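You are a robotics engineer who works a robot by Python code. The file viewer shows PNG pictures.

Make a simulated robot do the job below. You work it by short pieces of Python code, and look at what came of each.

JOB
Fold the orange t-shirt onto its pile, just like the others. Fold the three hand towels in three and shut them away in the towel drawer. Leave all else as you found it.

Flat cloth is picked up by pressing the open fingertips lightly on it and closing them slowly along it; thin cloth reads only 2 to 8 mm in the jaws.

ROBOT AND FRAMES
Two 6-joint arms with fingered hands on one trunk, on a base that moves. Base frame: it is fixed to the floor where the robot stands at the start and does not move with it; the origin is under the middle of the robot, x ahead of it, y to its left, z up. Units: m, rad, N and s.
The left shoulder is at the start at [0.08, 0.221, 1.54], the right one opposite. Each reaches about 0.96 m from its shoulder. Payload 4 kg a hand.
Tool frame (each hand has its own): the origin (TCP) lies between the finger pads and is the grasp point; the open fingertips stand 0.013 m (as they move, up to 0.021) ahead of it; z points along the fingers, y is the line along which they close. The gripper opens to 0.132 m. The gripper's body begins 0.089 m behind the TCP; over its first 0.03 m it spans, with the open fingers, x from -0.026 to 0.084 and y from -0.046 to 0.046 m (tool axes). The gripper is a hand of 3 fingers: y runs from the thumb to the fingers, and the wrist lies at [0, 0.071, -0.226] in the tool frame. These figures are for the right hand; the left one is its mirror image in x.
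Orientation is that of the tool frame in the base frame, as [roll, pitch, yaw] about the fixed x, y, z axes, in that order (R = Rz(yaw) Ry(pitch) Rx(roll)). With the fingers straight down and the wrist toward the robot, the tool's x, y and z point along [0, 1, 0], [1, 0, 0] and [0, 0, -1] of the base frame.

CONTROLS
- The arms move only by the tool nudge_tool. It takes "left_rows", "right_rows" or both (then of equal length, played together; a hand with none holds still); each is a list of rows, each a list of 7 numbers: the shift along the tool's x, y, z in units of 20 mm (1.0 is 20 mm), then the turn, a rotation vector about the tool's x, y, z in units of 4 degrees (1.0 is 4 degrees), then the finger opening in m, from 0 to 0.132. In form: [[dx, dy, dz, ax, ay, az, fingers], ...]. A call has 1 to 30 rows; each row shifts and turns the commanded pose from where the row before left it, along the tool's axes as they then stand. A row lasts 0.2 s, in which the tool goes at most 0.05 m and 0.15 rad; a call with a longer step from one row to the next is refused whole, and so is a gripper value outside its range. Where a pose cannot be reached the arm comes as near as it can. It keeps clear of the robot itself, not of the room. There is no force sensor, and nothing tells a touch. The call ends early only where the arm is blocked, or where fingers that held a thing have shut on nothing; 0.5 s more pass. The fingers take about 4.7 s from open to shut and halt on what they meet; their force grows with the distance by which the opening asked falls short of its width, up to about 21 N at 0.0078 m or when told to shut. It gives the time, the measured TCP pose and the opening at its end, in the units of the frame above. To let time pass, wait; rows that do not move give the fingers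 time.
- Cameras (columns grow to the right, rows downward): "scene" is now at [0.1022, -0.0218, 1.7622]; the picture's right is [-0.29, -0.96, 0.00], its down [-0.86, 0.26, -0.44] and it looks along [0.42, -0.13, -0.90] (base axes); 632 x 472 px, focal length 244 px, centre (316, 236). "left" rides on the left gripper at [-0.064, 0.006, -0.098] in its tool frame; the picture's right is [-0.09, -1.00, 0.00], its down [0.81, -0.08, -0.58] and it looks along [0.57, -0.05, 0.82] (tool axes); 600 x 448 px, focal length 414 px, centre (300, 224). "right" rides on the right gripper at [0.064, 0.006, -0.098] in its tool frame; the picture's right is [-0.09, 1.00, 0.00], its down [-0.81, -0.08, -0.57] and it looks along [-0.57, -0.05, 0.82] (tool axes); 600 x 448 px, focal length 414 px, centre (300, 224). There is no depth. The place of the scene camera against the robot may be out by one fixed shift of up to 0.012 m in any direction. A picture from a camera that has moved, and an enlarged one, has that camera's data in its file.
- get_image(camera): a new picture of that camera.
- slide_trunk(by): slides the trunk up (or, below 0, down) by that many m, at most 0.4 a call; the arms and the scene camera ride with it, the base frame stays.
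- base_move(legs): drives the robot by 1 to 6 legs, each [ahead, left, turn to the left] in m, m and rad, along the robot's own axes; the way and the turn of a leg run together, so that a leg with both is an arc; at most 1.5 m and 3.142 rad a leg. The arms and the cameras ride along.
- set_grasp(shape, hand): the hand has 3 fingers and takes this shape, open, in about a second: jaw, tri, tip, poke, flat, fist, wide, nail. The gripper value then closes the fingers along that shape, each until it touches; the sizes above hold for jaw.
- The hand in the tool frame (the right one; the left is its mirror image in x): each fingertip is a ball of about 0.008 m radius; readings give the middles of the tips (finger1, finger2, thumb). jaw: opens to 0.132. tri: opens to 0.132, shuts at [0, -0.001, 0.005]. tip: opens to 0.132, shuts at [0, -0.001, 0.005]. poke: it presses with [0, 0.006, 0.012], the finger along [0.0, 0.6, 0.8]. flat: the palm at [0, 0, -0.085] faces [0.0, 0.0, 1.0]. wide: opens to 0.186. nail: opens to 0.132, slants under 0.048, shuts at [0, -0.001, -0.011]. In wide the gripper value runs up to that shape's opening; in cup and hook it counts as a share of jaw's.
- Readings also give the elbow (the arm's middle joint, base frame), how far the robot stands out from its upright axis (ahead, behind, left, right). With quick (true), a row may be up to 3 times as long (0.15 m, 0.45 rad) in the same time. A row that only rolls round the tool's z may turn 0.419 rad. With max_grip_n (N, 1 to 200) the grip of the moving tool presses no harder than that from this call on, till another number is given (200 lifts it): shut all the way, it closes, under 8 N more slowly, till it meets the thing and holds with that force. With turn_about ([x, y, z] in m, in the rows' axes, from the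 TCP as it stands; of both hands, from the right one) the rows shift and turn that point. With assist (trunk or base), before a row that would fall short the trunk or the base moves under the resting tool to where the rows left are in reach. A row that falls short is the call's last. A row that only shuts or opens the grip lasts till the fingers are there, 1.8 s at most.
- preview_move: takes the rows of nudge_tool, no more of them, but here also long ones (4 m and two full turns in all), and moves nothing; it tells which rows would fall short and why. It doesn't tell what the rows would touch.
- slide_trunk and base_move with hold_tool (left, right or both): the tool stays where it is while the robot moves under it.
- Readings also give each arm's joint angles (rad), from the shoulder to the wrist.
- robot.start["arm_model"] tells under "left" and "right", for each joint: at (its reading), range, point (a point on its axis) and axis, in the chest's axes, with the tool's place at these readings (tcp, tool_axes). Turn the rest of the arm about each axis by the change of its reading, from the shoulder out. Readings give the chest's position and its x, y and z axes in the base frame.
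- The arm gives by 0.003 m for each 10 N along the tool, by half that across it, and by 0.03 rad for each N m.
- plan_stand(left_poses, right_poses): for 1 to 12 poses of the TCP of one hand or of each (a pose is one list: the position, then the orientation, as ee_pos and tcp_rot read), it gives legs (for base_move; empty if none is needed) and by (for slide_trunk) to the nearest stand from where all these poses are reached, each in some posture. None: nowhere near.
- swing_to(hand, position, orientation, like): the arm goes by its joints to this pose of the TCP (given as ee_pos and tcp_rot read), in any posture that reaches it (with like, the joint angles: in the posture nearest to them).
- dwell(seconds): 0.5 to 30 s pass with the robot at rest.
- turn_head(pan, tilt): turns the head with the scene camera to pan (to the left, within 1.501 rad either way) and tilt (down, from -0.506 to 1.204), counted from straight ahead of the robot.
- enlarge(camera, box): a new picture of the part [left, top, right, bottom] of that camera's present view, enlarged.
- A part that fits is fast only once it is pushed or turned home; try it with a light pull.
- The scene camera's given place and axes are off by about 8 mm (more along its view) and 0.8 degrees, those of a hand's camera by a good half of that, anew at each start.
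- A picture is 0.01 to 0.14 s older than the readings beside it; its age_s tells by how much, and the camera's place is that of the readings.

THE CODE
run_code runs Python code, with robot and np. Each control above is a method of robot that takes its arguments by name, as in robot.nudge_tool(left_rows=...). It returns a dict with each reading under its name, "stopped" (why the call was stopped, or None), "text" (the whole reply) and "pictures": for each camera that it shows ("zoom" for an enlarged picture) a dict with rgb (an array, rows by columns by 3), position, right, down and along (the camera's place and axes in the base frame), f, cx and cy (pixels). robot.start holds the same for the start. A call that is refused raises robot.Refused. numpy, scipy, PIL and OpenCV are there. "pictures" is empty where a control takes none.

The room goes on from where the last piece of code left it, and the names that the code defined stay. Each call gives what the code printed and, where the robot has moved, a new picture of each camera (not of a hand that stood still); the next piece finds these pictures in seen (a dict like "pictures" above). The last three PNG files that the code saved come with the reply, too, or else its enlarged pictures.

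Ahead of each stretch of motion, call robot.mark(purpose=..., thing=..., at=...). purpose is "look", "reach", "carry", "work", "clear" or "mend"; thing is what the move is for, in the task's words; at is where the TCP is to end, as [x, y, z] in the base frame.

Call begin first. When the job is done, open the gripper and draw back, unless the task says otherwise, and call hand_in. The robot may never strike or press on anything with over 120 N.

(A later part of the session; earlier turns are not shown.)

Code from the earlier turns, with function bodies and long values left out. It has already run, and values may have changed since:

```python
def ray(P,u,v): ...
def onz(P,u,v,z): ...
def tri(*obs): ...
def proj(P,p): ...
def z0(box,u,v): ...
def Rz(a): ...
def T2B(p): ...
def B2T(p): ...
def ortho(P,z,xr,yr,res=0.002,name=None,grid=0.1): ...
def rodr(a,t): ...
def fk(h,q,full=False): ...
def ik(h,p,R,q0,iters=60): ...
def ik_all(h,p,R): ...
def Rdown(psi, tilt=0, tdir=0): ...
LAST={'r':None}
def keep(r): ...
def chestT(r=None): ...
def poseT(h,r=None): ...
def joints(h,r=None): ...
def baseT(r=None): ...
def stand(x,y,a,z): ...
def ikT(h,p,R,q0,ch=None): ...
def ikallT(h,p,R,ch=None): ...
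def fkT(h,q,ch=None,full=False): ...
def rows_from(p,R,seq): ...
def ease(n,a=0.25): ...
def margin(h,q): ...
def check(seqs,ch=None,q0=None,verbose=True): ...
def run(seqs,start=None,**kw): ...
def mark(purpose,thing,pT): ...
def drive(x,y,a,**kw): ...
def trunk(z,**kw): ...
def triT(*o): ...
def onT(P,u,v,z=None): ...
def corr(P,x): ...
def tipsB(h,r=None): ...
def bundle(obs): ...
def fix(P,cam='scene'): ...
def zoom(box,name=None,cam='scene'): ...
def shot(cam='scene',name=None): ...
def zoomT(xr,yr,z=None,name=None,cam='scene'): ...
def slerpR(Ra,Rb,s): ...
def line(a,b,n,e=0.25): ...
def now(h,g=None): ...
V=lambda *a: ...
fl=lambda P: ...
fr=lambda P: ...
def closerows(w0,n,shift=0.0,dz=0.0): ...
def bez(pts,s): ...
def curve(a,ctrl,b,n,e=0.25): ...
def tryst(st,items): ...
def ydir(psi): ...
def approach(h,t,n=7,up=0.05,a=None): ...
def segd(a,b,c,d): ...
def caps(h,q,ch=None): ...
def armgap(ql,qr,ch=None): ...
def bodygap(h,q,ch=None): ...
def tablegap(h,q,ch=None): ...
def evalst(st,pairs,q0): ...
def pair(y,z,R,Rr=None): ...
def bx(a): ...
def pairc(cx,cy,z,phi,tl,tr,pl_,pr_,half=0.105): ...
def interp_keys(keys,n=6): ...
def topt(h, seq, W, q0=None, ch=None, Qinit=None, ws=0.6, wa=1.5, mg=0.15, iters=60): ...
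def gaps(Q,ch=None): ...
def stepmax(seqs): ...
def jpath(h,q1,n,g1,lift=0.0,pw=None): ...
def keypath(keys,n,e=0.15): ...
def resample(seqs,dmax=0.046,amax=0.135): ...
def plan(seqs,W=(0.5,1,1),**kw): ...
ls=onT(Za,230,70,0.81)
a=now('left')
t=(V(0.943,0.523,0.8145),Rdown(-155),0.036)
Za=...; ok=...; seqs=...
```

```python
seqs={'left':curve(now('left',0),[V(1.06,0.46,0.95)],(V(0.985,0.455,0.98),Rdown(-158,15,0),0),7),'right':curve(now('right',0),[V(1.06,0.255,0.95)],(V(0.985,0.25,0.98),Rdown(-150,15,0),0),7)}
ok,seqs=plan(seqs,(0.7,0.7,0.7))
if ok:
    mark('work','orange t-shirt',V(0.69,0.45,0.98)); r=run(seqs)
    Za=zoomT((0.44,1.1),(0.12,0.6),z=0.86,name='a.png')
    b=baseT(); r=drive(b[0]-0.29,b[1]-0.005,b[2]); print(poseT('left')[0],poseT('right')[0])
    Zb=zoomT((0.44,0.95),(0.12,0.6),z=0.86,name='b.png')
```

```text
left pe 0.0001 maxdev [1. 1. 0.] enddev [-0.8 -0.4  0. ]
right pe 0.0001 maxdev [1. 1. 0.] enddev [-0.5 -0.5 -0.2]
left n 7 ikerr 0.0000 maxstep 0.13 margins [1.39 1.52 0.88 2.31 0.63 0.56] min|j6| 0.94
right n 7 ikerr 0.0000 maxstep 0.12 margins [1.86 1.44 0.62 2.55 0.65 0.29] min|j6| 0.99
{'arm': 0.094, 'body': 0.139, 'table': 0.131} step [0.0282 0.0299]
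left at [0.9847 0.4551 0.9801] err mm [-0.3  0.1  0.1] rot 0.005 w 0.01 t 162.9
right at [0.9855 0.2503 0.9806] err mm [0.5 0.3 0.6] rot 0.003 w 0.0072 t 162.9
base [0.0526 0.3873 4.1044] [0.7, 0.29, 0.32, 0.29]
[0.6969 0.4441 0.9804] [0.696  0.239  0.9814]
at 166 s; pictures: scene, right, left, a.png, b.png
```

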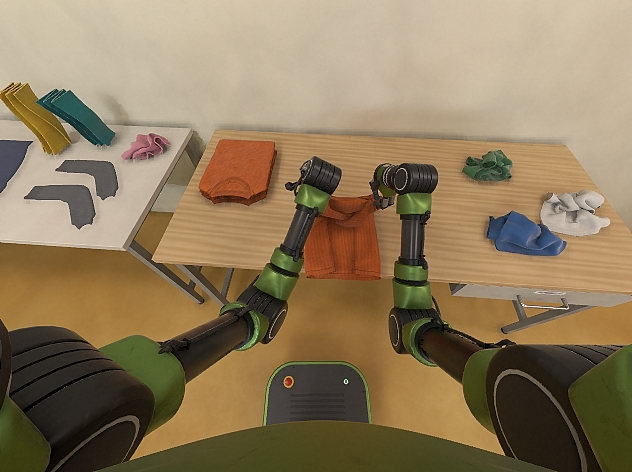

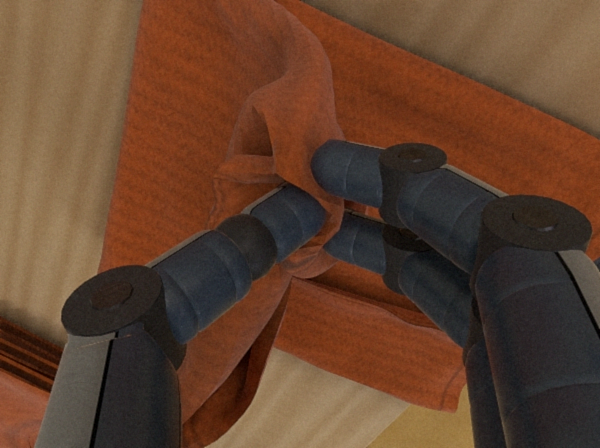

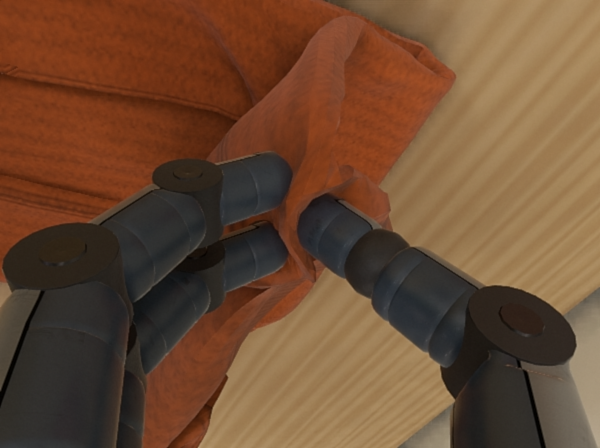

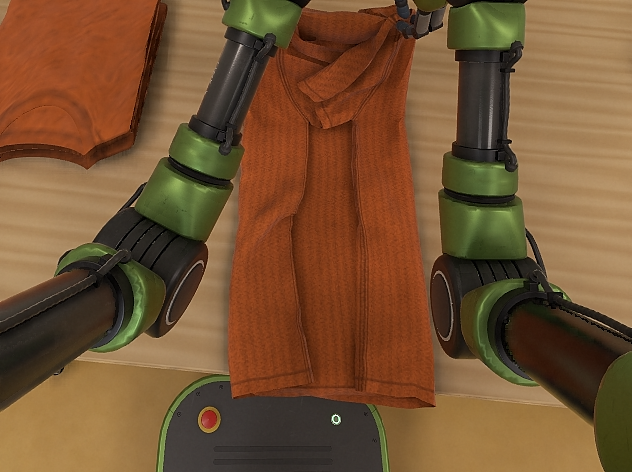

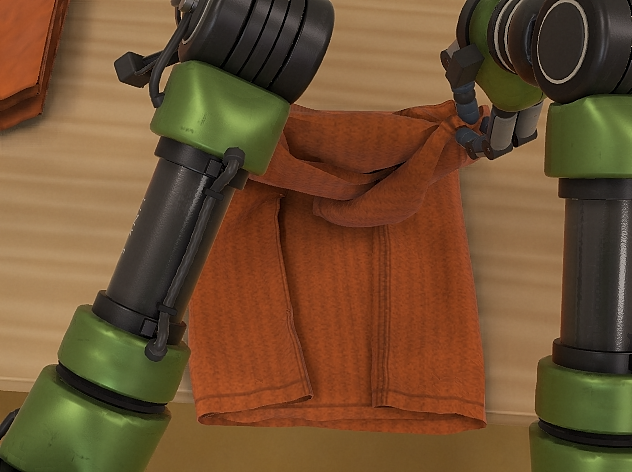

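```python
print('fold',onT(fl(seen['left']),455,75,0.815),onT(fr(seen['right']),130,100,0.815))
seqs={'left':curve(now('left',0),[V(0.59,0.443,0.93)],(V(0.548,0.442,0.842),Rdown(-155,20,0),0),8),'right':curve(now('right',0),[V(0.59,0.238,0.93)],(V(0.548,0.236,0.842),Rdown(-150,20,0),0),8)}
ok,seqs=plan(seqs,(0.7,0.7,0.7))
if ok:
    mark('work','orange t-shirt',V(0.548,0.442,0.842)); r=run(seqs)
    Za=zoomT((0.44,0.9),(0.12,0.56),z=0.83,name='a.png'); _=ortho(Za,0.825,(0.4,0.95),(0.12,0.56),0.0008,'b.png',grid=0.05)
```

```text
fold [0.8479 0.4814 0.815 ] [0.8456 0.3225 0.815 ]
left pe 0.0000 maxdev [3. 1. 1.] enddev [-2.2 -0.5  0.8]
right pe 0.0000 maxdev [3. 1. 0.] enddev [-2.4 -0.7 -0. ]
left n 8 ikerr 0.0000 maxstep 0.08 margins [1.21 1.13 0.65 2.1  0.65 0.59] min|j6| 1.23
right n 8 ikerr 0.0000 maxstep 0.09 margins [1.84 0.89 0.41 2.56 0.7  0.3 ] min|j6| 0.93
{'arm': 0.091, 'body': 0.01, 'table': 0.099} step [0.0314 0.0418]
left at [0.5484 0.4418 0.8423] err mm [ 0.4 -0.2  0.3] rot 0.003 w 0.01 t 168.5
right at [0.5483 0.2361 0.842 ] err mm [0.3 0.1 0. ] rot 0.002 w 0.0072 t 168.5
at 169 s; pictures: scene, right, left, a.png, b.png
```

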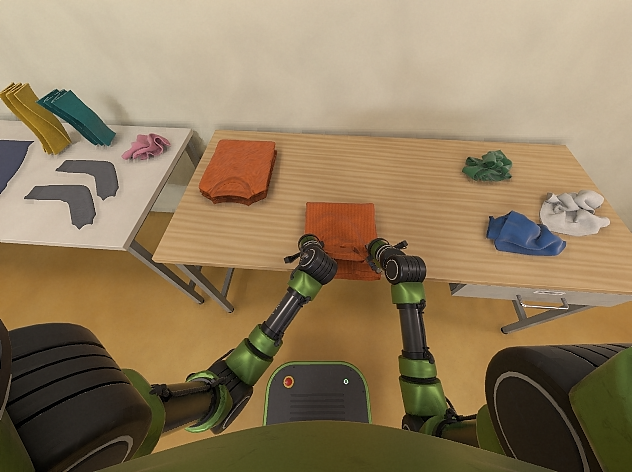

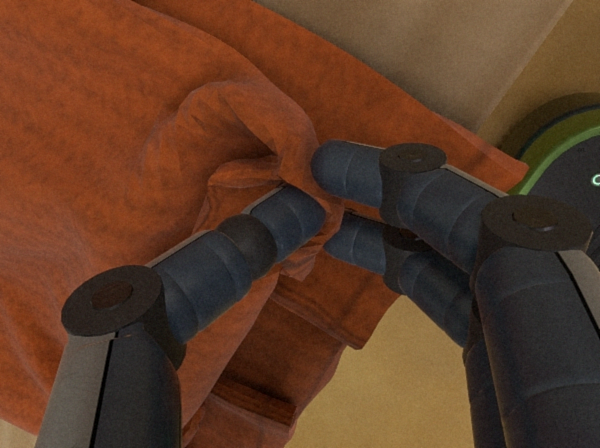

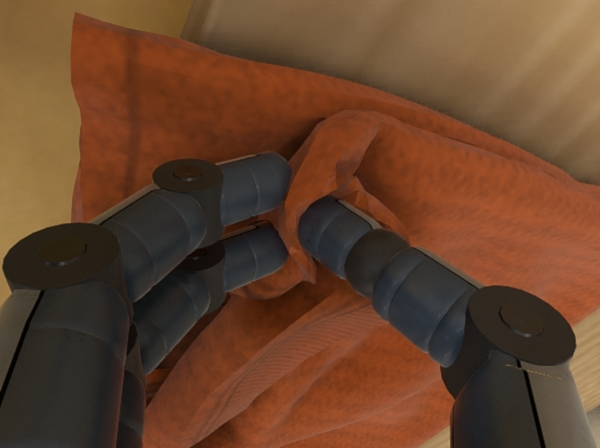

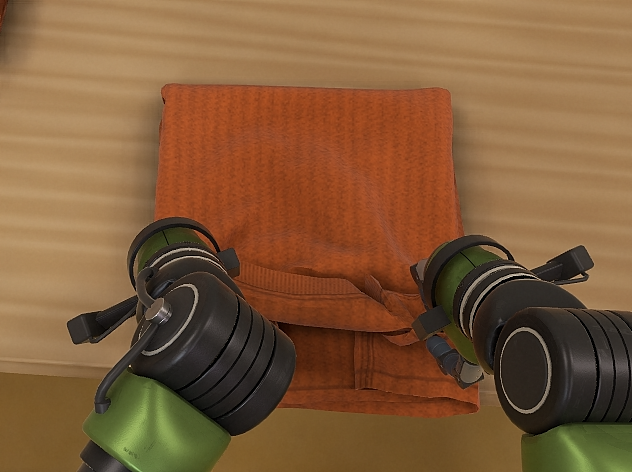

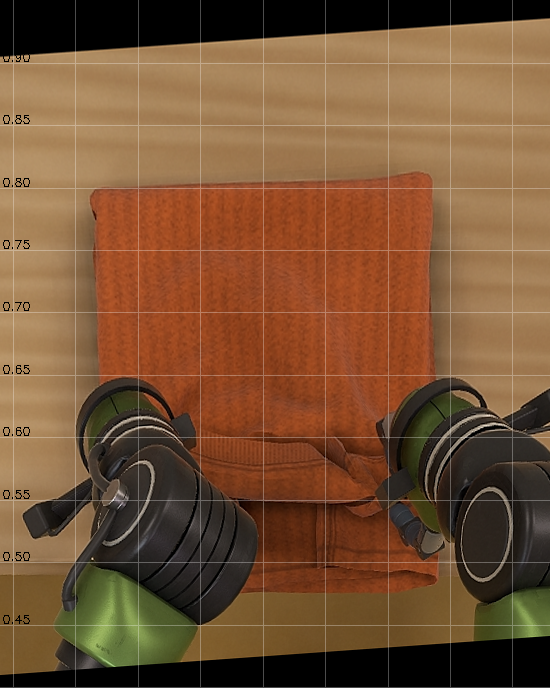

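```python
seqs={}
for h in ('left','right'):
    a=now(h,0); b=(V(0.553,a[0][1],0.817),a[1],0); c=(V(0.519,a[0][1],0.817),a[1],0); d=(V(0.515,a[0][1],0.832),a[1],0)
    seqs[h]=line(a,b,3)+line(b,c,4,0.1)+line(c,d,2)
ok,Q=check(seqs); print(gaps(Q))
if ok:
    mark('work','orange t-shirt',V(0.515,0.442,0.83)); r=run(seqs)
    Za=zoomT((0.40,0.9),(0.12,0.56),z=0.83,name='a.png'); _=ortho(Za,0.815,(0.38,0.95),(0.12,0.56),0.0008,'b.png',grid=0.05)
```

```text
left n 9 ikerr 0.0000 maxstep 0.03 margins [1.16 1.05 0.63 2.06 0.76 0.95] min|j6| 1.17
right n 9 ikerr 0.0000 maxstep 0.03 margins [1.83 0.8  0.4  2.54 1.1  0.41] min|j6| 0.84
{'arm': 0.093, 'body': 0.006, 'table': 0.074}
left at [0.5148 0.4417 0.8318] err mm [-0.2 -0.1 -0.2] rot 0.001 w 0.01 t 170.9
right at [0.5144 0.237  0.832 ] err mm [-0.6  0.9  0. ] rot 0.000 w 0.0072 t 170.9
at 171 s; pictures: scene, right, left, a.png, b.png
```

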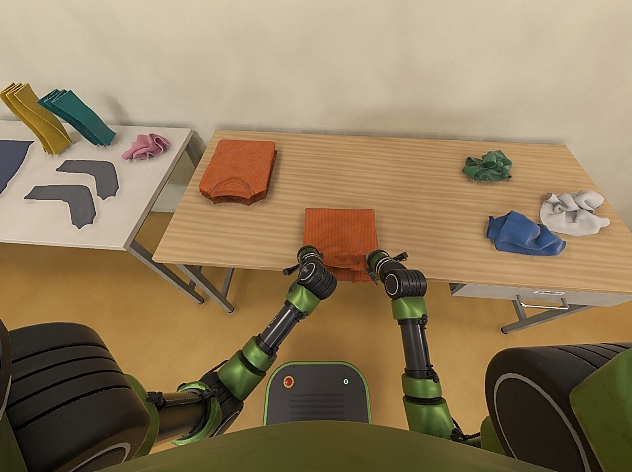

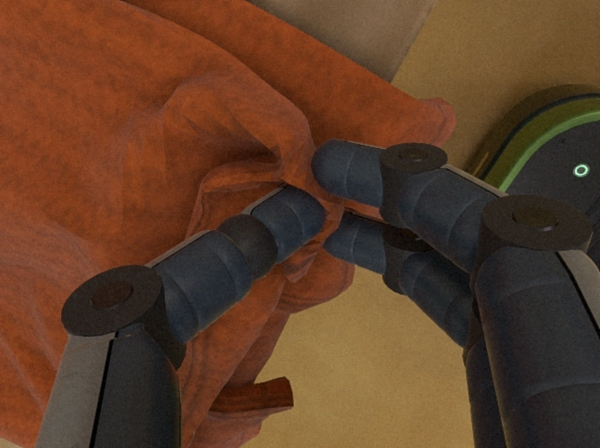

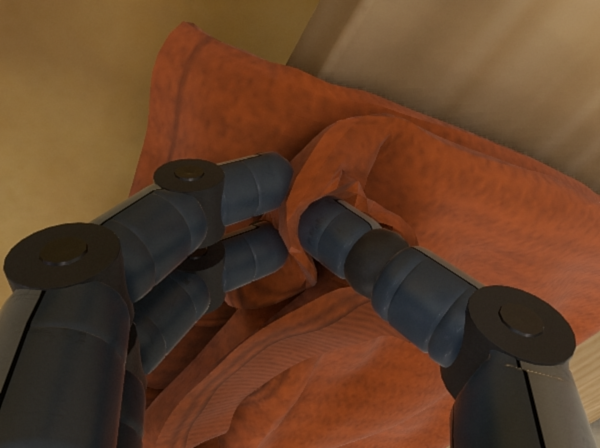

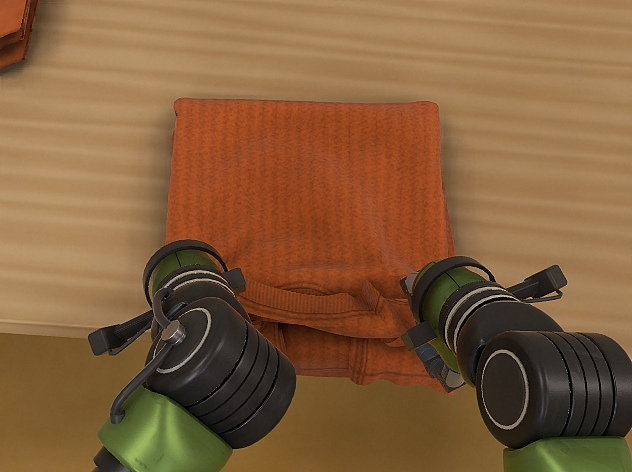

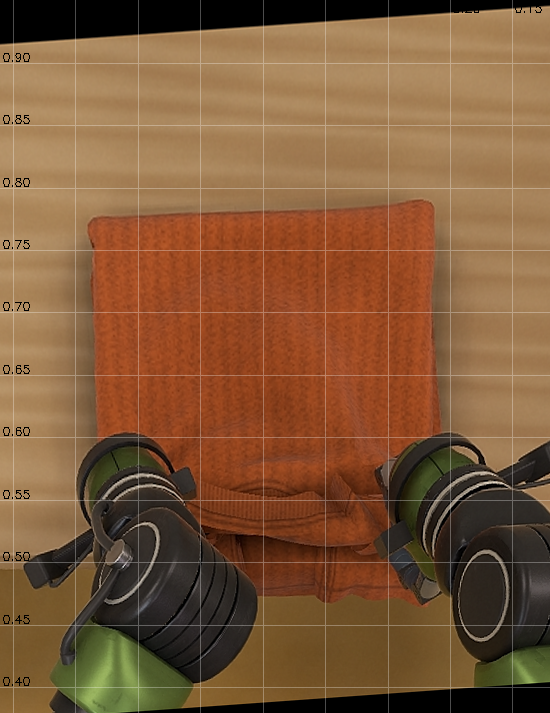

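```python
mark('work','orange t-shirt',V(0.478,0.44,0.82))
b=baseT(); r=drive(b[0]-0.038,b[1],b[2])
seqs={}
for h,sy in (('left',1),('right',-1)):
    a=now(h,0); b=(V(0.478,a[0][1],0.812),a[1],0.0); c=(V(0.472,a[0][1],0.812),a[1],0.05)
    seqs[h]=line(a,b,2)+line((b[0],b[1],0.012),c,7,0.01)
ok,Q=check(seqs); print(gaps(Q))
if ok:
    r=run(seqs)
    mark('clear','orange t-shirt',V(0.34,0.44,0.812))
    b=baseT(); r=drive(b[0]-0.14,b[1]-0.04,0)
    print(poseT('left')[0],poseT('right')[0])
    Za=zoomT((0.40,0.9),(0.12,0.56),z=0.81,name='a.png')
```

```text
base [0.0102 0.3909 3.7606] [0.51, 0.29, 0.32, 0.3]
left n 9 ikerr 0.0000 maxstep 0.03 margins [1.15 1.04 0.65 2.05 0.78 1.01] min|j6| 1.20
right n 9 ikerr 0.0000 maxstep 0.04 margins [1.83 0.78 0.43 2.55 1.15 0.42] min|j6| 0.82
{'arm': 0.091, 'body': 0.006, 'table': 0.092}
left at [0.4718 0.4404 0.8131] err mm [-0.2 -0.4  1.1] rot 0.003 w 0.0492 t 177.1
right at [0.472  0.2356 0.8127] err mm [ 0.  -0.   0.7] rot 0.002 w 0.0492 t 177.1
base [-0.1294  0.3529  0.6094] [0.52, 0.29, 0.32, 0.3]
[0.3363 0.3704 0.8122] [0.3234 0.1657 0.8119]
at 179 s; pictures: scene, right, left, a.png
```

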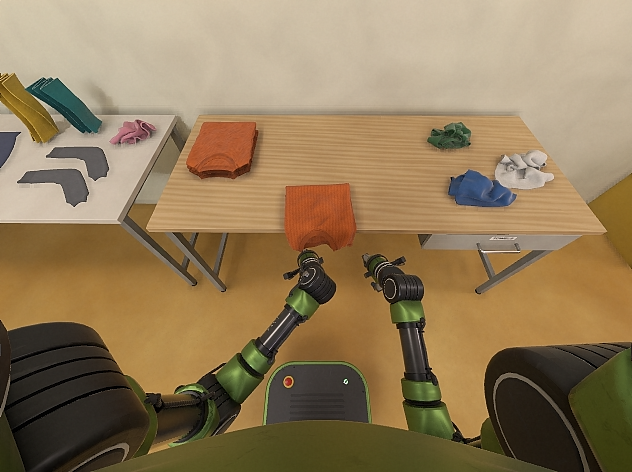

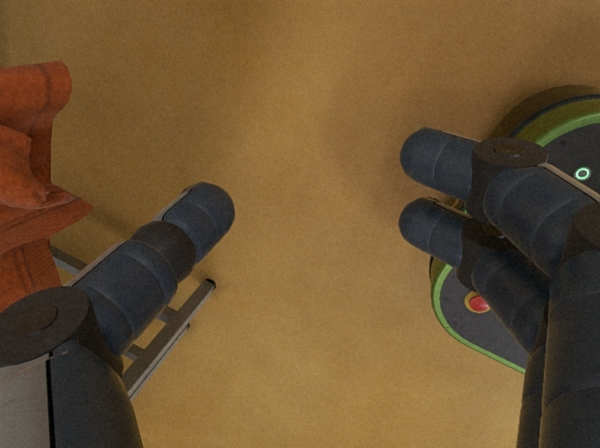

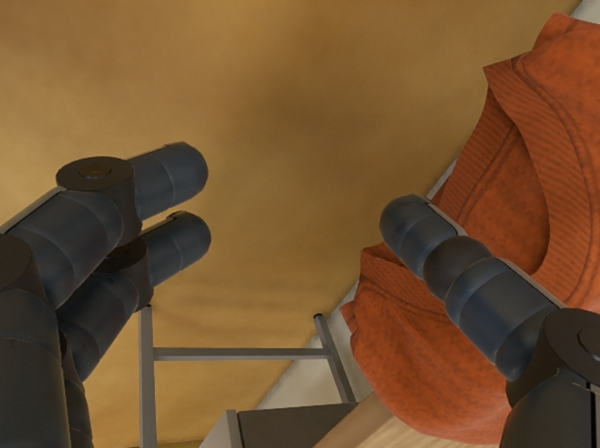

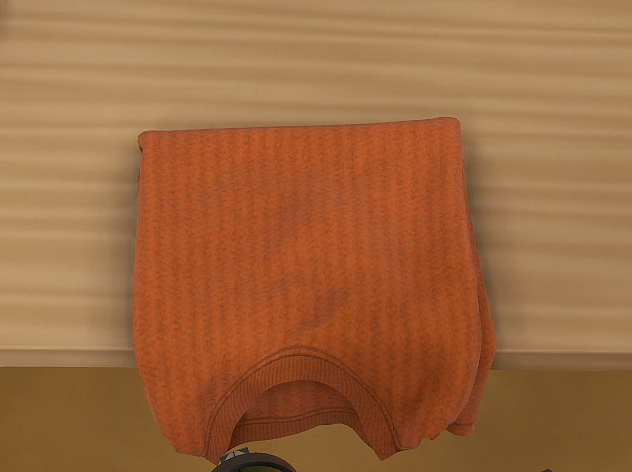

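```python
Lp=fl(seen['left']);Rp=fr(seen['right'])
print('hem R',triT((Za,472,434),(Rp,68,65)),triT((Za,447,428),(Rp,55,112)))
print('sh R',triT((Za,436,438),(Rp,50,192)))
print('tip R',triT((Za,383,459),(Rp,92,208),(Lp,361,248)))
print('sh L',triT((Za,178,451),(Lp,555,14)))
print('tip L',triT((Za,216,464),(Lp,484,68)))
print('fold',onT(Za,140,133,0.82),onT(Za,458,119,0.82),'edge',onT(Za,132,347,0.801),onT(Za,495,350,0.801),onT(Za,20,346,0.801))
print('under edge',onT(Za,60,366,0.775))
Zc=zoom([0,30,200,330],'a.png','right')
```

```text
hem R (array([0.4928, 0.2084, 0.7076]), array([0.0018, 0.0018])) (array([0.4877, 0.2314, 0.7233]), array([0.0005, 0.0005]))
sh R (array([0.4508, 0.2472, 0.7678]), array([0.0009, 0.0009]))
tip R (array([0.4592, 0.2853, 0.7211]), array([0.0009, 0.0005, 0.0006]))
sh L (array([0.4632, 0.4508, 0.7263]), array([0.0022, 0.0022]))
tip L (array([0.4569, 0.4184, 0.7162]), array([0.0001, 0.0001]))
fold [0.7199 0.4878 0.82  ] [0.7374 0.2166 0.82  ] edge [0.5126 0.4809 0.801 ] [0.511  0.2013 0.801 ] [0.5131 0.5675 0.801 ]
under edge [0.512  0.5406 0.775 ]
at 180 s; pictures: a.png
```

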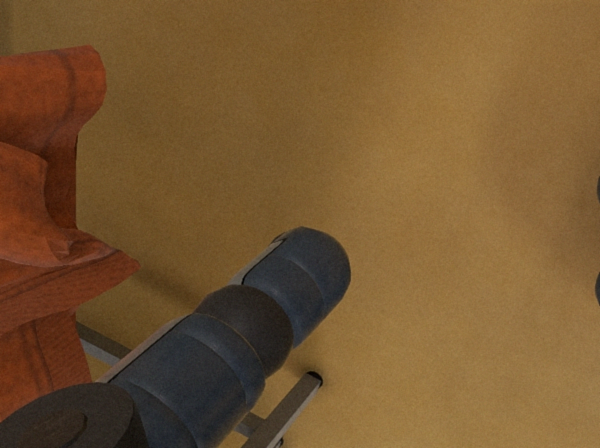

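```python
def Rfwd(yaw,pitch,roll=0):
    # nominal hand: fingers on top, thumb below; pitch>0 points upward
    return Rz(np.radians(yaw))@Rdown(0,90+pitch,0)@Rz(np.radians(roll))
mark('reach','orange t-shirt',V(0.38,0.46,0.67))
trunk(1.21)
YL,YR=0.433,0.258
pre={};QG={}
for h,y_,yaw in (('left',YL,-20),('right',YR,20)):
    R_=Rfwd(yaw,40); ins=V(0.477,y_,0.742); pre[h]=(ins-R_[:,2]*0.12,R_,0.125)
    QG[h]=ikT(h,*pre[h][:2],V(0,0,1.2,0,0.7,0)); print(h,pre[h][0],QG[h],joints(h))
seqs=resample({h:jpath(h,QG[h][0],22,0.125) for h in pre})
ok,Q=check(seqs); g=gaps(Q); print(g,stepmax(seqs))
for h in seqs: print(np.array([s[0] for s in seqs[h]])[::3].T)
```

```text
chest [-0.2054, 0.3102, 1.2105]
left [0.3906 0.4644 0.6649] (array([-0.1439, -0.0667,  0.891 , -0.3063,  0.7696,  0.2232]), np.float64(1.7578069478474599e-06)) [-0.719 -0.12   1.906 -0.815 -1.215 -1.958]
right [0.3906 0.2266 0.6649] (array([-0.0868, -0.0768,  0.9008, -0.3679,  0.7807,  0.2675]), np.float64(1.3374965213351621e-06)) [-0.04  -0.379  2.126  0.314 -0.819  2.571]
left n 40 ikerr 0.0000 maxstep 0.14 margins [1.16 1.04 0.69 2.06 0.83 1.08] min|j6| 0.02
right n 40 ikerr 0.0000 maxstep 0.13 margins [1.78 0.79 0.47 2.49 1.22 0.48] min|j6| 0.02
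{'arm': 0.092, 'body': 0.006, 'table': 0.105} [0.0222 0.1228]
[[0.3415 0.3631 0.3768 0.388  0.3965 0.4034 0.4085 0.4124 0.4147 0.4155 0.4141 0.4103 0.403  0.3906]
 [0.3649 0.341  0.3237 0.3089 0.2985 0.2924 0.2925 0.2982 0.3111 0.3298 0.3554 0.3858 0.4211 0.4644]
 [0.6686 0.6463 0.6325 0.6224 0.6172 0.6158 0.6185 0.6239 0.6316 0.6402 0.6486 0.6561 0.6614 0.6649]]
[[0.3292 0.3583 0.3794 0.3984 0.4144 0.4281 0.4383 0.4454 0.4483 0.4473 0.4411 0.4305 0.4144 0.3906]
 [0.1588 0.1288 0.1074 0.0898 0.078  0.0717 0.0727 0.0797 0.0938 0.1129 0.1371 0.1641 0.1932 0.2266]
 [0.6689 0.6522 0.6445 0.641  0.6421 0.6459 0.6519 0.6586 0.6649 0.67   0.6728 0.6733 0.6707 0.6649]]
at 182 s; pictures: scene, right, left
```

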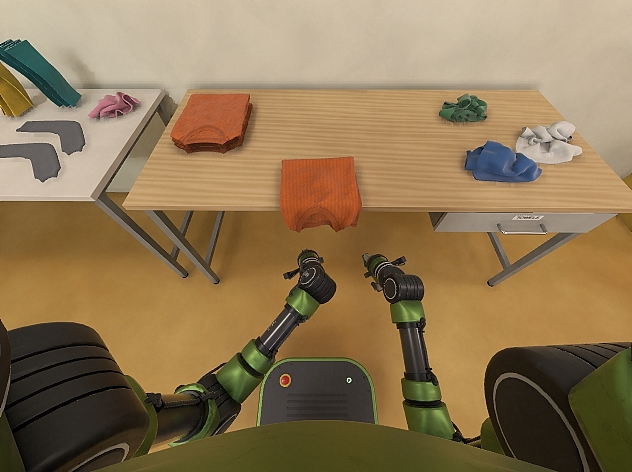

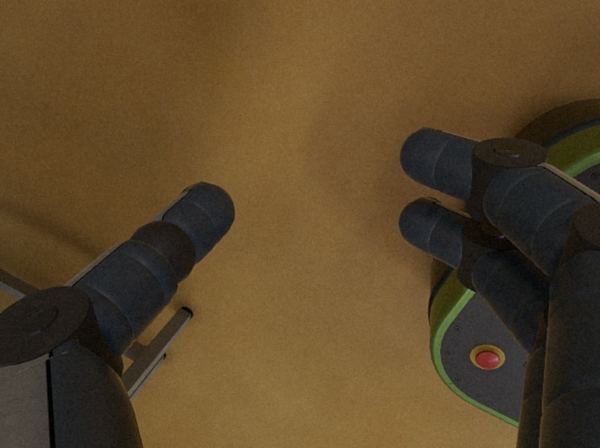

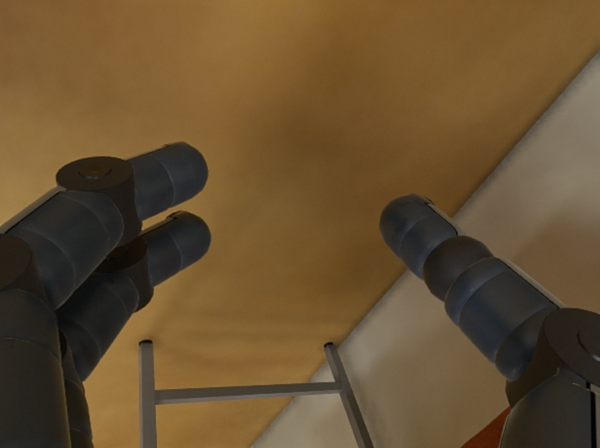

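```python
r=run(seqs); print(joints('left'),joints('right'))
Za=zoomT((0.35,0.8),(0.12,0.56),z=0.76,name='a.png')
```

```text
left at [0.3902 0.4655 0.6634] err mm [-0.4  1.1 -1.5] rot 0.003 w 0.124 t 191.3
right at [0.3902 0.2267 0.6634] err mm [-0.4  0.1 -1.5] rot 0.004 w 0.1244 t 191.3
[-0.14  -0.073  0.895 -0.312  0.771  0.225] [-0.087 -0.082  0.906 -0.37   0.78   0.271]
at 191 s; pictures: scene, right, left, a.png
```

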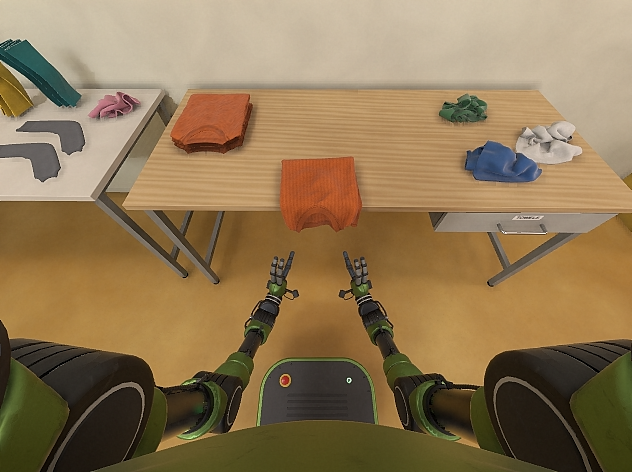

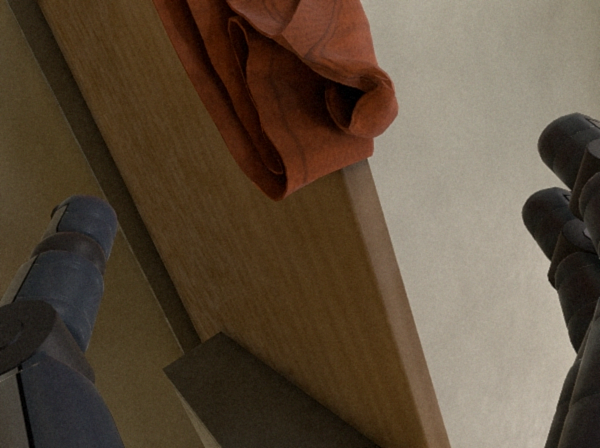

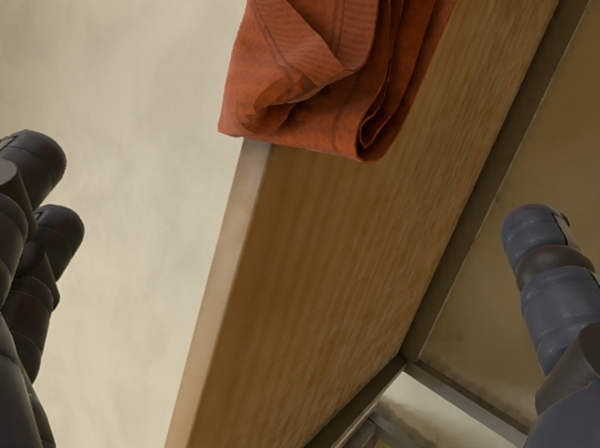

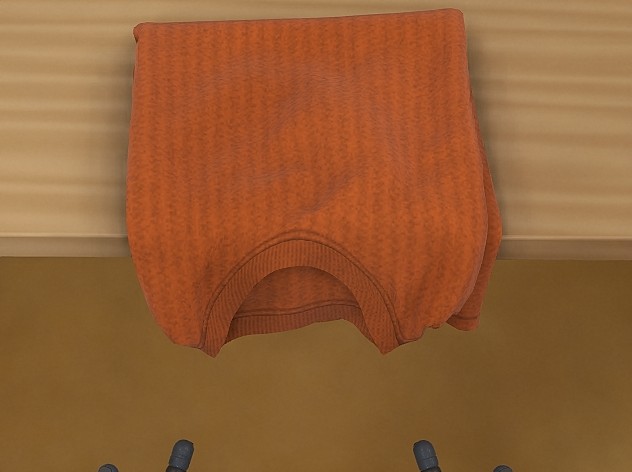

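```python
Lq=fl(seen['left']);Rq=fr(seen['right'])
def onY(P,u,v,y):
    o,d=ray(P,u,v); o=B2T(o); d=B2T(d); return o+d*(y-o[1])/d[1]
def onX(P,u,v,x):
    o,d=ray(P,u,v); o=B2T(o); d=B2T(d); return o+d*(x-o[0])/d[0]
print('hem R',triT((Za,476,329),(Rq,280,200),(Rp,68,65)))
for y in (0.45,0.46,0.47,0.48): print('hem L',y,onY(Lq,366,161,y),'sh L',onY(Lq,250,130,y))
for x in (0.49,0.5,0.51): print('hem rear',onX(Rq,200,80,x),onX(Lq,440,40,x))
print('tip L',triT((Za,215,357),(Lq,357,70),(Lp,484,68)))
print('sh R',triT((Za,438,327),(Rq,352,135),(Rp,50,192)))
print('table lower edge',onX(Lq,235,290,0.512),onX(Rq,400,380,0.512))
```

```text
hem R (array([0.4919, 0.2071, 0.709 ]), array([0.0024, 0.0023, 0.0015]))
hem L 0.45 [0.4626 0.45   0.6821] sh L [0.4196 0.45   0.714 ]
hem L 0.46 [0.5338 0.46   0.7144] sh L [0.4727 0.46   0.7598]
hem L 0.47 [0.6049 0.47   0.7468] sh L [0.5257 0.47   0.8056]
hem L 0.48 [0.6761 0.48   0.7792] sh L [0.5788 0.48   0.8514]
hem rear [0.49   0.2764 0.6892] [0.49   0.3914 0.6808]
hem rear [0.5    0.2772 0.6937] [0.5    0.3896 0.6847]
hem rear [0.51   0.278  0.6981] [0.51   0.3879 0.6885]
tip L (array([0.4673, 0.4167, 0.7041]), array([0.0018, 0.002 , 0.0012]))
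sh R (array([0.4598, 0.2423, 0.754 ]), array([0.0047, 0.0174, 0.0136]))
table lower edge [0.512  0.5806 0.768 ] [0.512  0.0208 0.7674]
at 191 s; pictures: none, as the robot has not moved
```

```python
mark('reach','orange t-shirt',V(0.478,0.43,0.77))
trunk(1.16,hold_tool='both')
seqs={}
for h,y_,yaw in (('left',0.430,-20),('right',0.266,20)):
    a=now(h,0.125); b=(V(0.488,y_,0.70),Rfwd(yaw,54),0.125); c=(V(0.480,y_,0.772),Rfwd(yaw,50),0.115)
    s1=curve(a,[V(0.47,y_,0.655)],b,7,0.2); seqs[h]=s1+line(b,c,4)
ok,Q=check(seqs); print(gaps(Q),stepmax(seqs))
for p,R,g in seqs['left']: print('thumb',p+R@V(0,-g/2-0.009,0.005),'fing',p+R@V(0,g/2+0.008,0.005))
if ok:
    r=run(seqs); Za=zoomT((0.35,0.8),(0.12,0.56),z=0.76,name='a.png')
```

```text
chest [-0.2056, 0.3105, 1.1599]
left n 11 ikerr 0.0000 maxstep 0.20 margins [1.65 1.   0.59 2.51 1.06 2.71] min|j6| 0.50
right n 11 ikerr 0.0000 maxstep 0.20 margins [1.68 0.99 0.61 2.44 1.07 2.65] min|j6| 0.51
{'arm': 0.03, 'body': 0.026, 'table': 0.056} [0.022  0.0412]
thumb [0.4476 0.444  0.6125] fing [0.3597 0.4755 0.7194]
thumb [0.4675 0.4355 0.614 ] fing [0.3757 0.4686 0.7171]
thumb [0.4875 0.4273 0.6176] fing [0.3917 0.4619 0.7166]
thumb [0.5071 0.4198 0.6242] fing [0.4076 0.4558 0.719 ]
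thumb [0.5253 0.4136 0.6353] fing [0.4224 0.451  0.7257]
thumb [0.5399 0.4099 0.6519] fing [0.4336 0.4486 0.7377]
thumb [0.5451 0.4092 0.662 ] fing [0.4372 0.4485 0.7455]
thumb [0.5423 0.4097 0.676 ] fing [0.4369 0.448  0.7598]
thumb [0.538  0.4104 0.6975] fing [0.4365 0.4473 0.7818]
thumb [0.5337 0.411  0.719 ] fing [0.4361 0.4465 0.8037]
thumb [0.5309 0.4115 0.7331] fing [0.4359 0.4461 0.8179]
left at [0.4796 0.4313 0.7718] err mm [-0.4  1.3 -0.2] rot 0.004 w 0.1144 t 195.5
right at [0.4803 0.2657 0.7721] err mm [ 0.3 -0.3  0.1] rot 0.003 w 0.1126 t 195.5
at 196 s; pictures: scene, right, left, a.png
```

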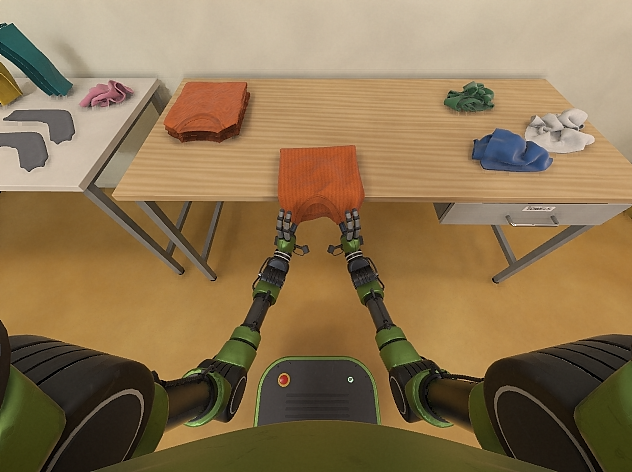

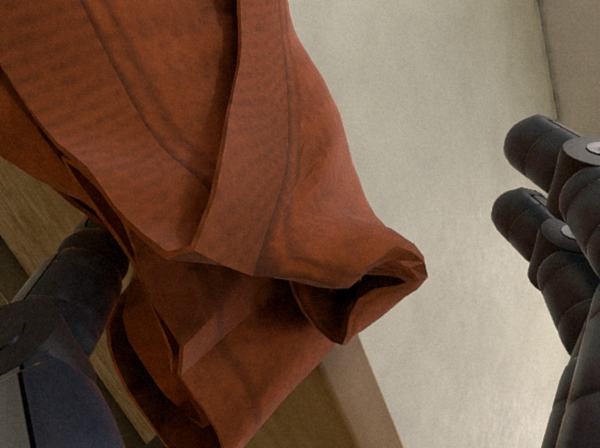

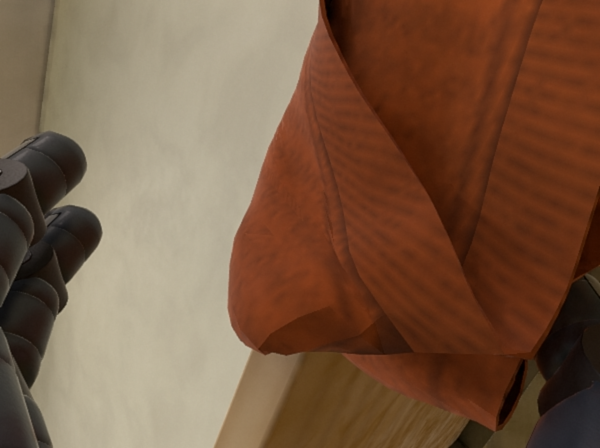

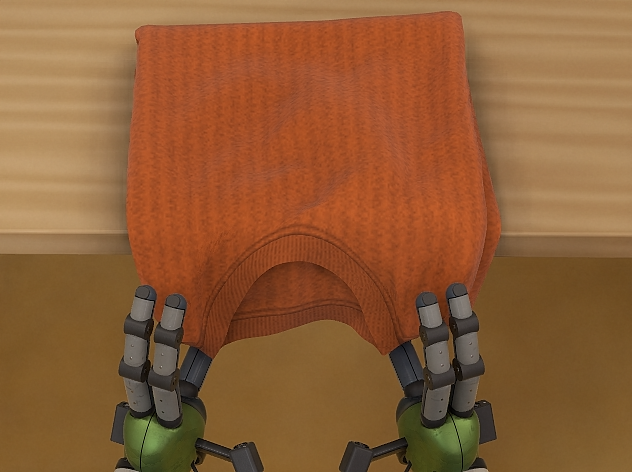

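```python
seqs={}
for h,y_,yaw in (('left',0.433,-20),('right',0.262,20)):
    a=now(h); b=(V(0.478,y_,0.779),Rfwd(yaw,38),0.0); seqs[h]=line(a,b,21,0.01)+[b]*2
ok,Q=check(seqs)
if ok:
    mark('reach','orange t-shirt',b[0]); r=run(seqs); Za=zoomT((0.35,0.8),(0.12,0.56),z=0.76,name='a.png')
```

```text
left n 23 ikerr 0.0000 maxstep 0.07 margins [1.65 1.03 1.02 1.91 1.52 2.07] min|j6| 0.19
right n 23 ikerr 0.0000 maxstep 0.07 margins [1.68 1.02 1.01 1.86 1.51 2.01] min|j6| 0.21
left at [0.4786 0.4314 0.779 ] err mm [ 0.6 -1.6  0. ] rot 0.004 w 0.0 t 200.8
right at [0.4768 0.2624 0.7786] err mm [-1.2  0.4 -0.4] rot 0.006 w 0.0 t 200.8
at 201 s; pictures: scene, right, left, a.png
```

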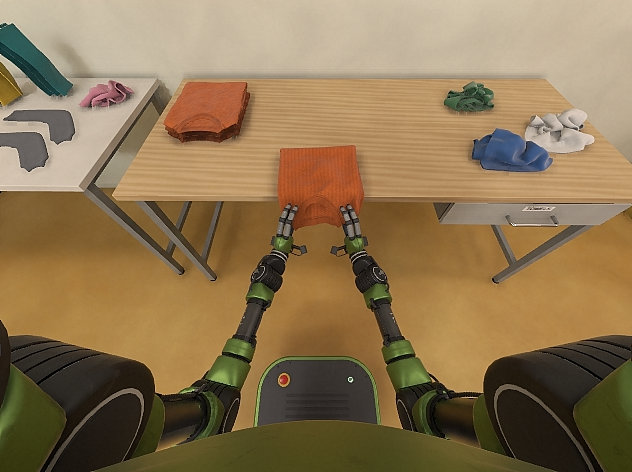

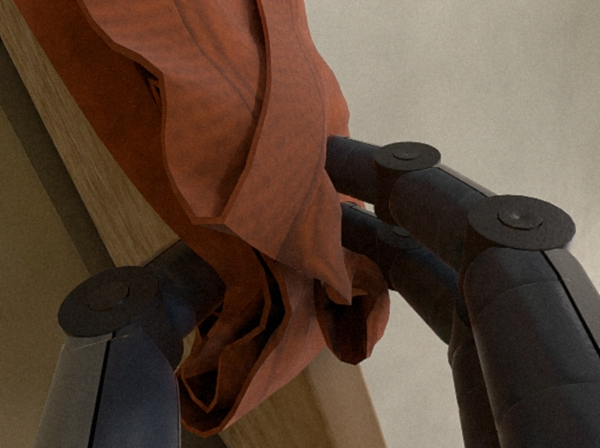

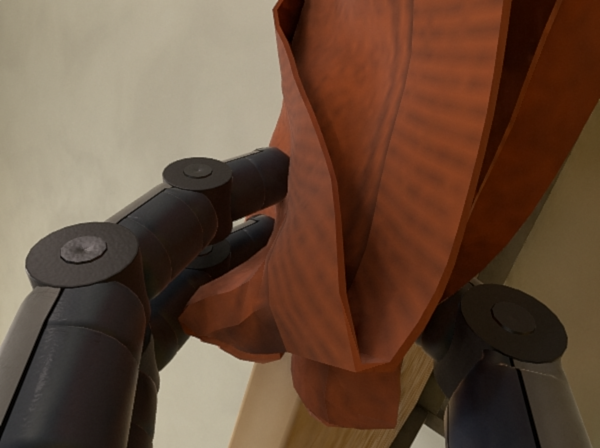

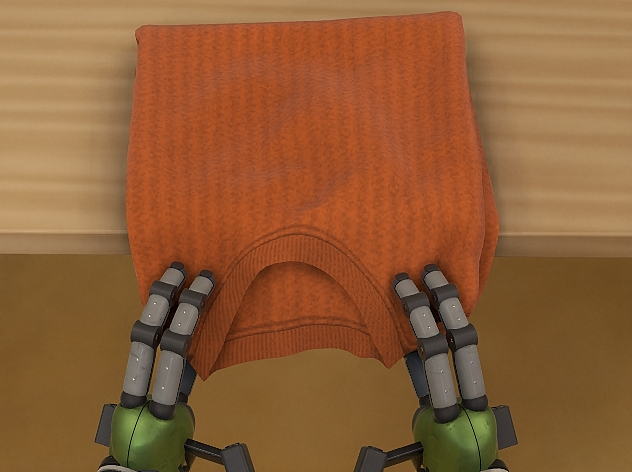

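```python
print(r['text'])
r=keep(robot.dwell(seconds=0.5))
for h in ('left','right'): print(r[h+'_gripper_width'],r[h+'_fingertips'])
```

```text
time_s: 200.8
left_ee_pos: [0.3637, 0.5318, 0.779]
left_tcp_rot: [0.909, -0.001, 1.463]
left_gripper_width: 0.0
left_shape: jaw
left_fingertips: [[-0.0119, 0.008, 0.0063], [0.0128, 0.0092, 0.0061], [0.0001, -0.0109, 0.0049]]
left_joint angles: [-0.208, -0.122, 0.0, 1.55, -0.932, 0.18, 0.916]
left_elbow: [-0.19, 0.544, 0.783]
right_ee_pos: [0.4017, 0.3672, 0.7786]
right_tcp_rot: [0.902, 0.003, 2.156]
right_gripper_width: 0.0
right_shape: jaw
right_fingertips: [[0.0121, 0.0068, 0.006], [-0.0123, 0.0075, 0.0067], [0.0002, -0.0132, 0.005]]
right_joint angles: [-0.175, -0.134, 0.0, 1.557, -0.953, 0.204, 0.935]
right_elbow: [-0.087, 0.11, 0.783]
left joints allow a turn about the tool's z of: [0.0, 0.0]
right joints allow a turn about the tool's z of: [2.793, 0.0]
trunk travel left (down, up): [-0.412, 0.428]
robot x, y, heading: [-0.2088, 0.3127, 0.248]
stands out: [0.63, 0.29, 0.31, 0.3]
chest position: [-0.2052, 0.3106, 1.1599]
chest axes: [[0.9705, 0.2412, -0.0014], [-0.2412, 0.9705, 0.0], [0.0014, 0.0003, 1.0]]
head pan, tilt: [0.0, 0.998]
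0.0 [[-0.0119, 0.008, 0.0063], [0.0128, 0.0092, 0.0061], [0.0001, -0.0109, 0.0049]]
0.0 [[0.0121, 0.0068, 0.006], [-0.0123, 0.0075, 0.0067], [0.0002, -0.0132, 0.005]]
at 203 s; pictures: scene
```

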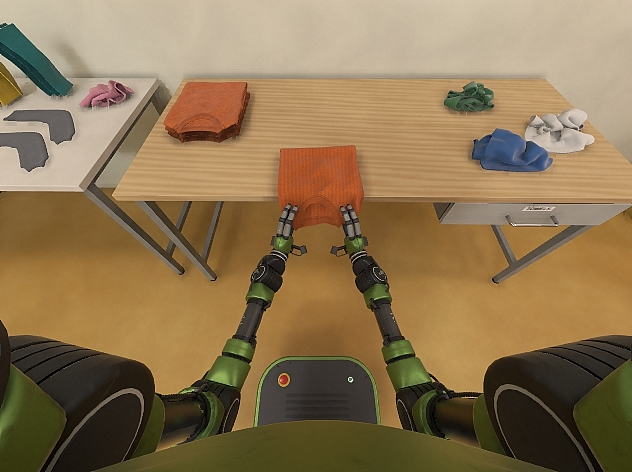

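```python
seqs={}
for h,y_,yaw in (('left',0.433,-20),('right',0.262,20)):
    a=now(h,0); b=(V(0.53,y_,0.93),Rfwd(yaw*0.8,-12),0.0); seqs[h]=curve(a,[V(0.465,y_,0.86)],b,10)
ok,seqs=plan(seqs,(0.6,0.6,1.0),ws=1.0,wa=2.5)
_,Q=check(seqs,verbose=False); print(Q['left'][:,3:].round(2).T)
if ok:
    mark('carry','orange t-shirt',b[0]); r=run(seqs); Za=zoomT((0.4,0.8),(0.12,0.56),z=0.86,name='a.png')
    for h in ('left','right'): print(r[h+'_gripper_width'],r[h+'_fingertips'],joints(h))
```

```text
left pe 0.0001 maxdev [25. 17.  2.] enddev [-22.9 -13.6  -0.4]
right pe 0.0001 maxdev [25. 17.  2.] enddev [-22.5  13.    0.3]
left n 10 ikerr 0.0000 maxstep 0.25 margins [1.69 1.03 0.48 0.15 0.81 0.25] min|j6| 0.23
right n 10 ikerr 0.0000 maxstep 0.25 margins [1.73 1.02 0.47 0.15 0.8  0.25] min|j6| 0.25
{'arm': 0.057, 'body': 0.029, 'table': 0.074} step [0.0203 0.0879]
[[-1.19 -1.43 -1.66 -1.88 -2.07 -2.24 -2.39 -2.52 -2.62 -2.71]
 [ 0.23  0.3   0.38  0.48  0.59  0.72  0.85  0.97  1.09  1.2 ]
 [ 1.15  1.37  1.6   1.81  2.01  2.2   2.37  2.51  2.64  2.75]]
left at [0.5297 0.433  0.9303] err mm [-0.3 -0.   0.3] rot 0.006 w 0.0 t 206.1
right at [0.5309 0.2623 0.9299] err mm [ 0.9  0.3 -0.1] rot 0.006 w 0.0 t 206.1
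0.0 [[-0.0119, 0.008, 0.0063], [0.0116, 0.0081, 0.0055], [0.0001, -0.0109, 0.0049]] [-0.066  0.091  2.094 -2.71   1.192  2.751]
0.0 [[0.0121, 0.0068, 0.006], [-0.0123, 0.0075, 0.0067], [0.0002, -0.0132, 0.005]] [-0.044  0.091  2.108 -2.719  1.225  2.759]
at 206 s; pictures: scene, right, left, a.png
```

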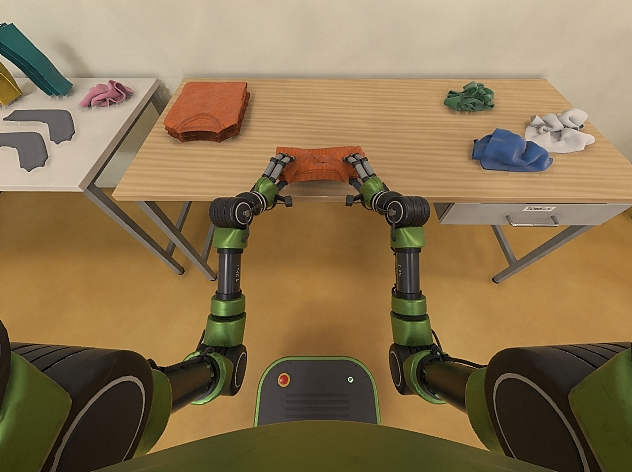

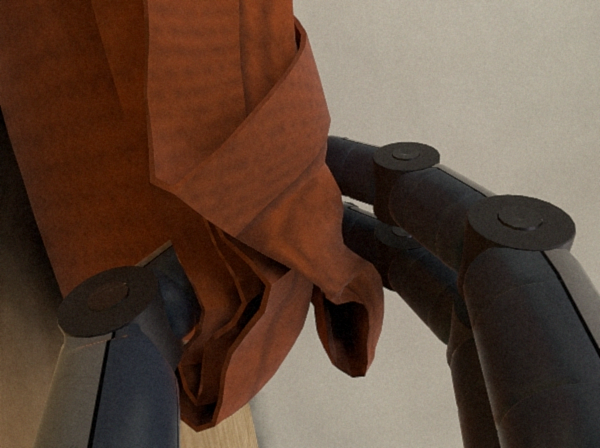

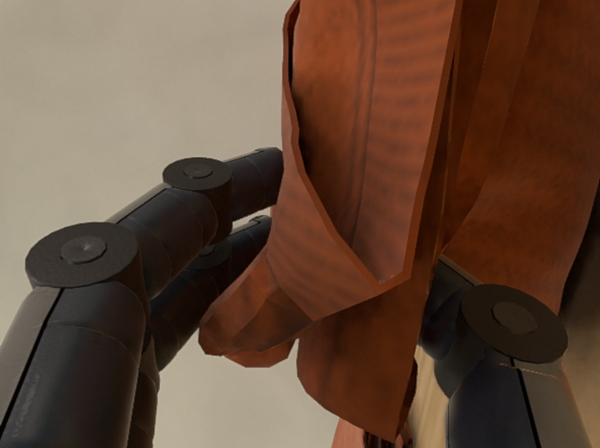

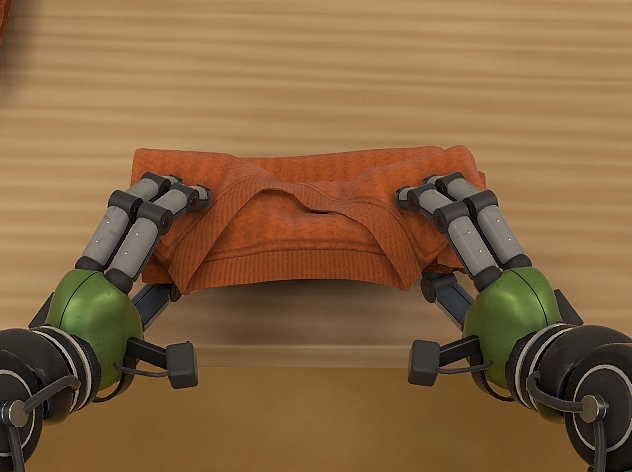

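```python
mark('carry','orange t-shirt',V(0.89,0.88,1.19))
trunk(1.42)
Za=zoomT((0.4,0.7),(0.12,0.56),z=1.1,name='a.png')
for h in ('left','right'): print(LAST['r'][h+'_fingertips'],poseT(h)[0])
```

```text
chest [-0.204, 0.3109, 1.4196]
[[-0.0119, 0.008, 0.0063], [0.0116, 0.0081, 0.0055], [0.0001, -0.0109, 0.0049]] [0.5297 0.4328 1.1888]
[[0.0121, 0.0068, 0.006], [-0.0123, 0.0075, 0.0067], [0.0002, -0.0132, 0.005]] [0.5312 0.2624 1.1892]
at 210 s; pictures: scene, right, left, a.png
```

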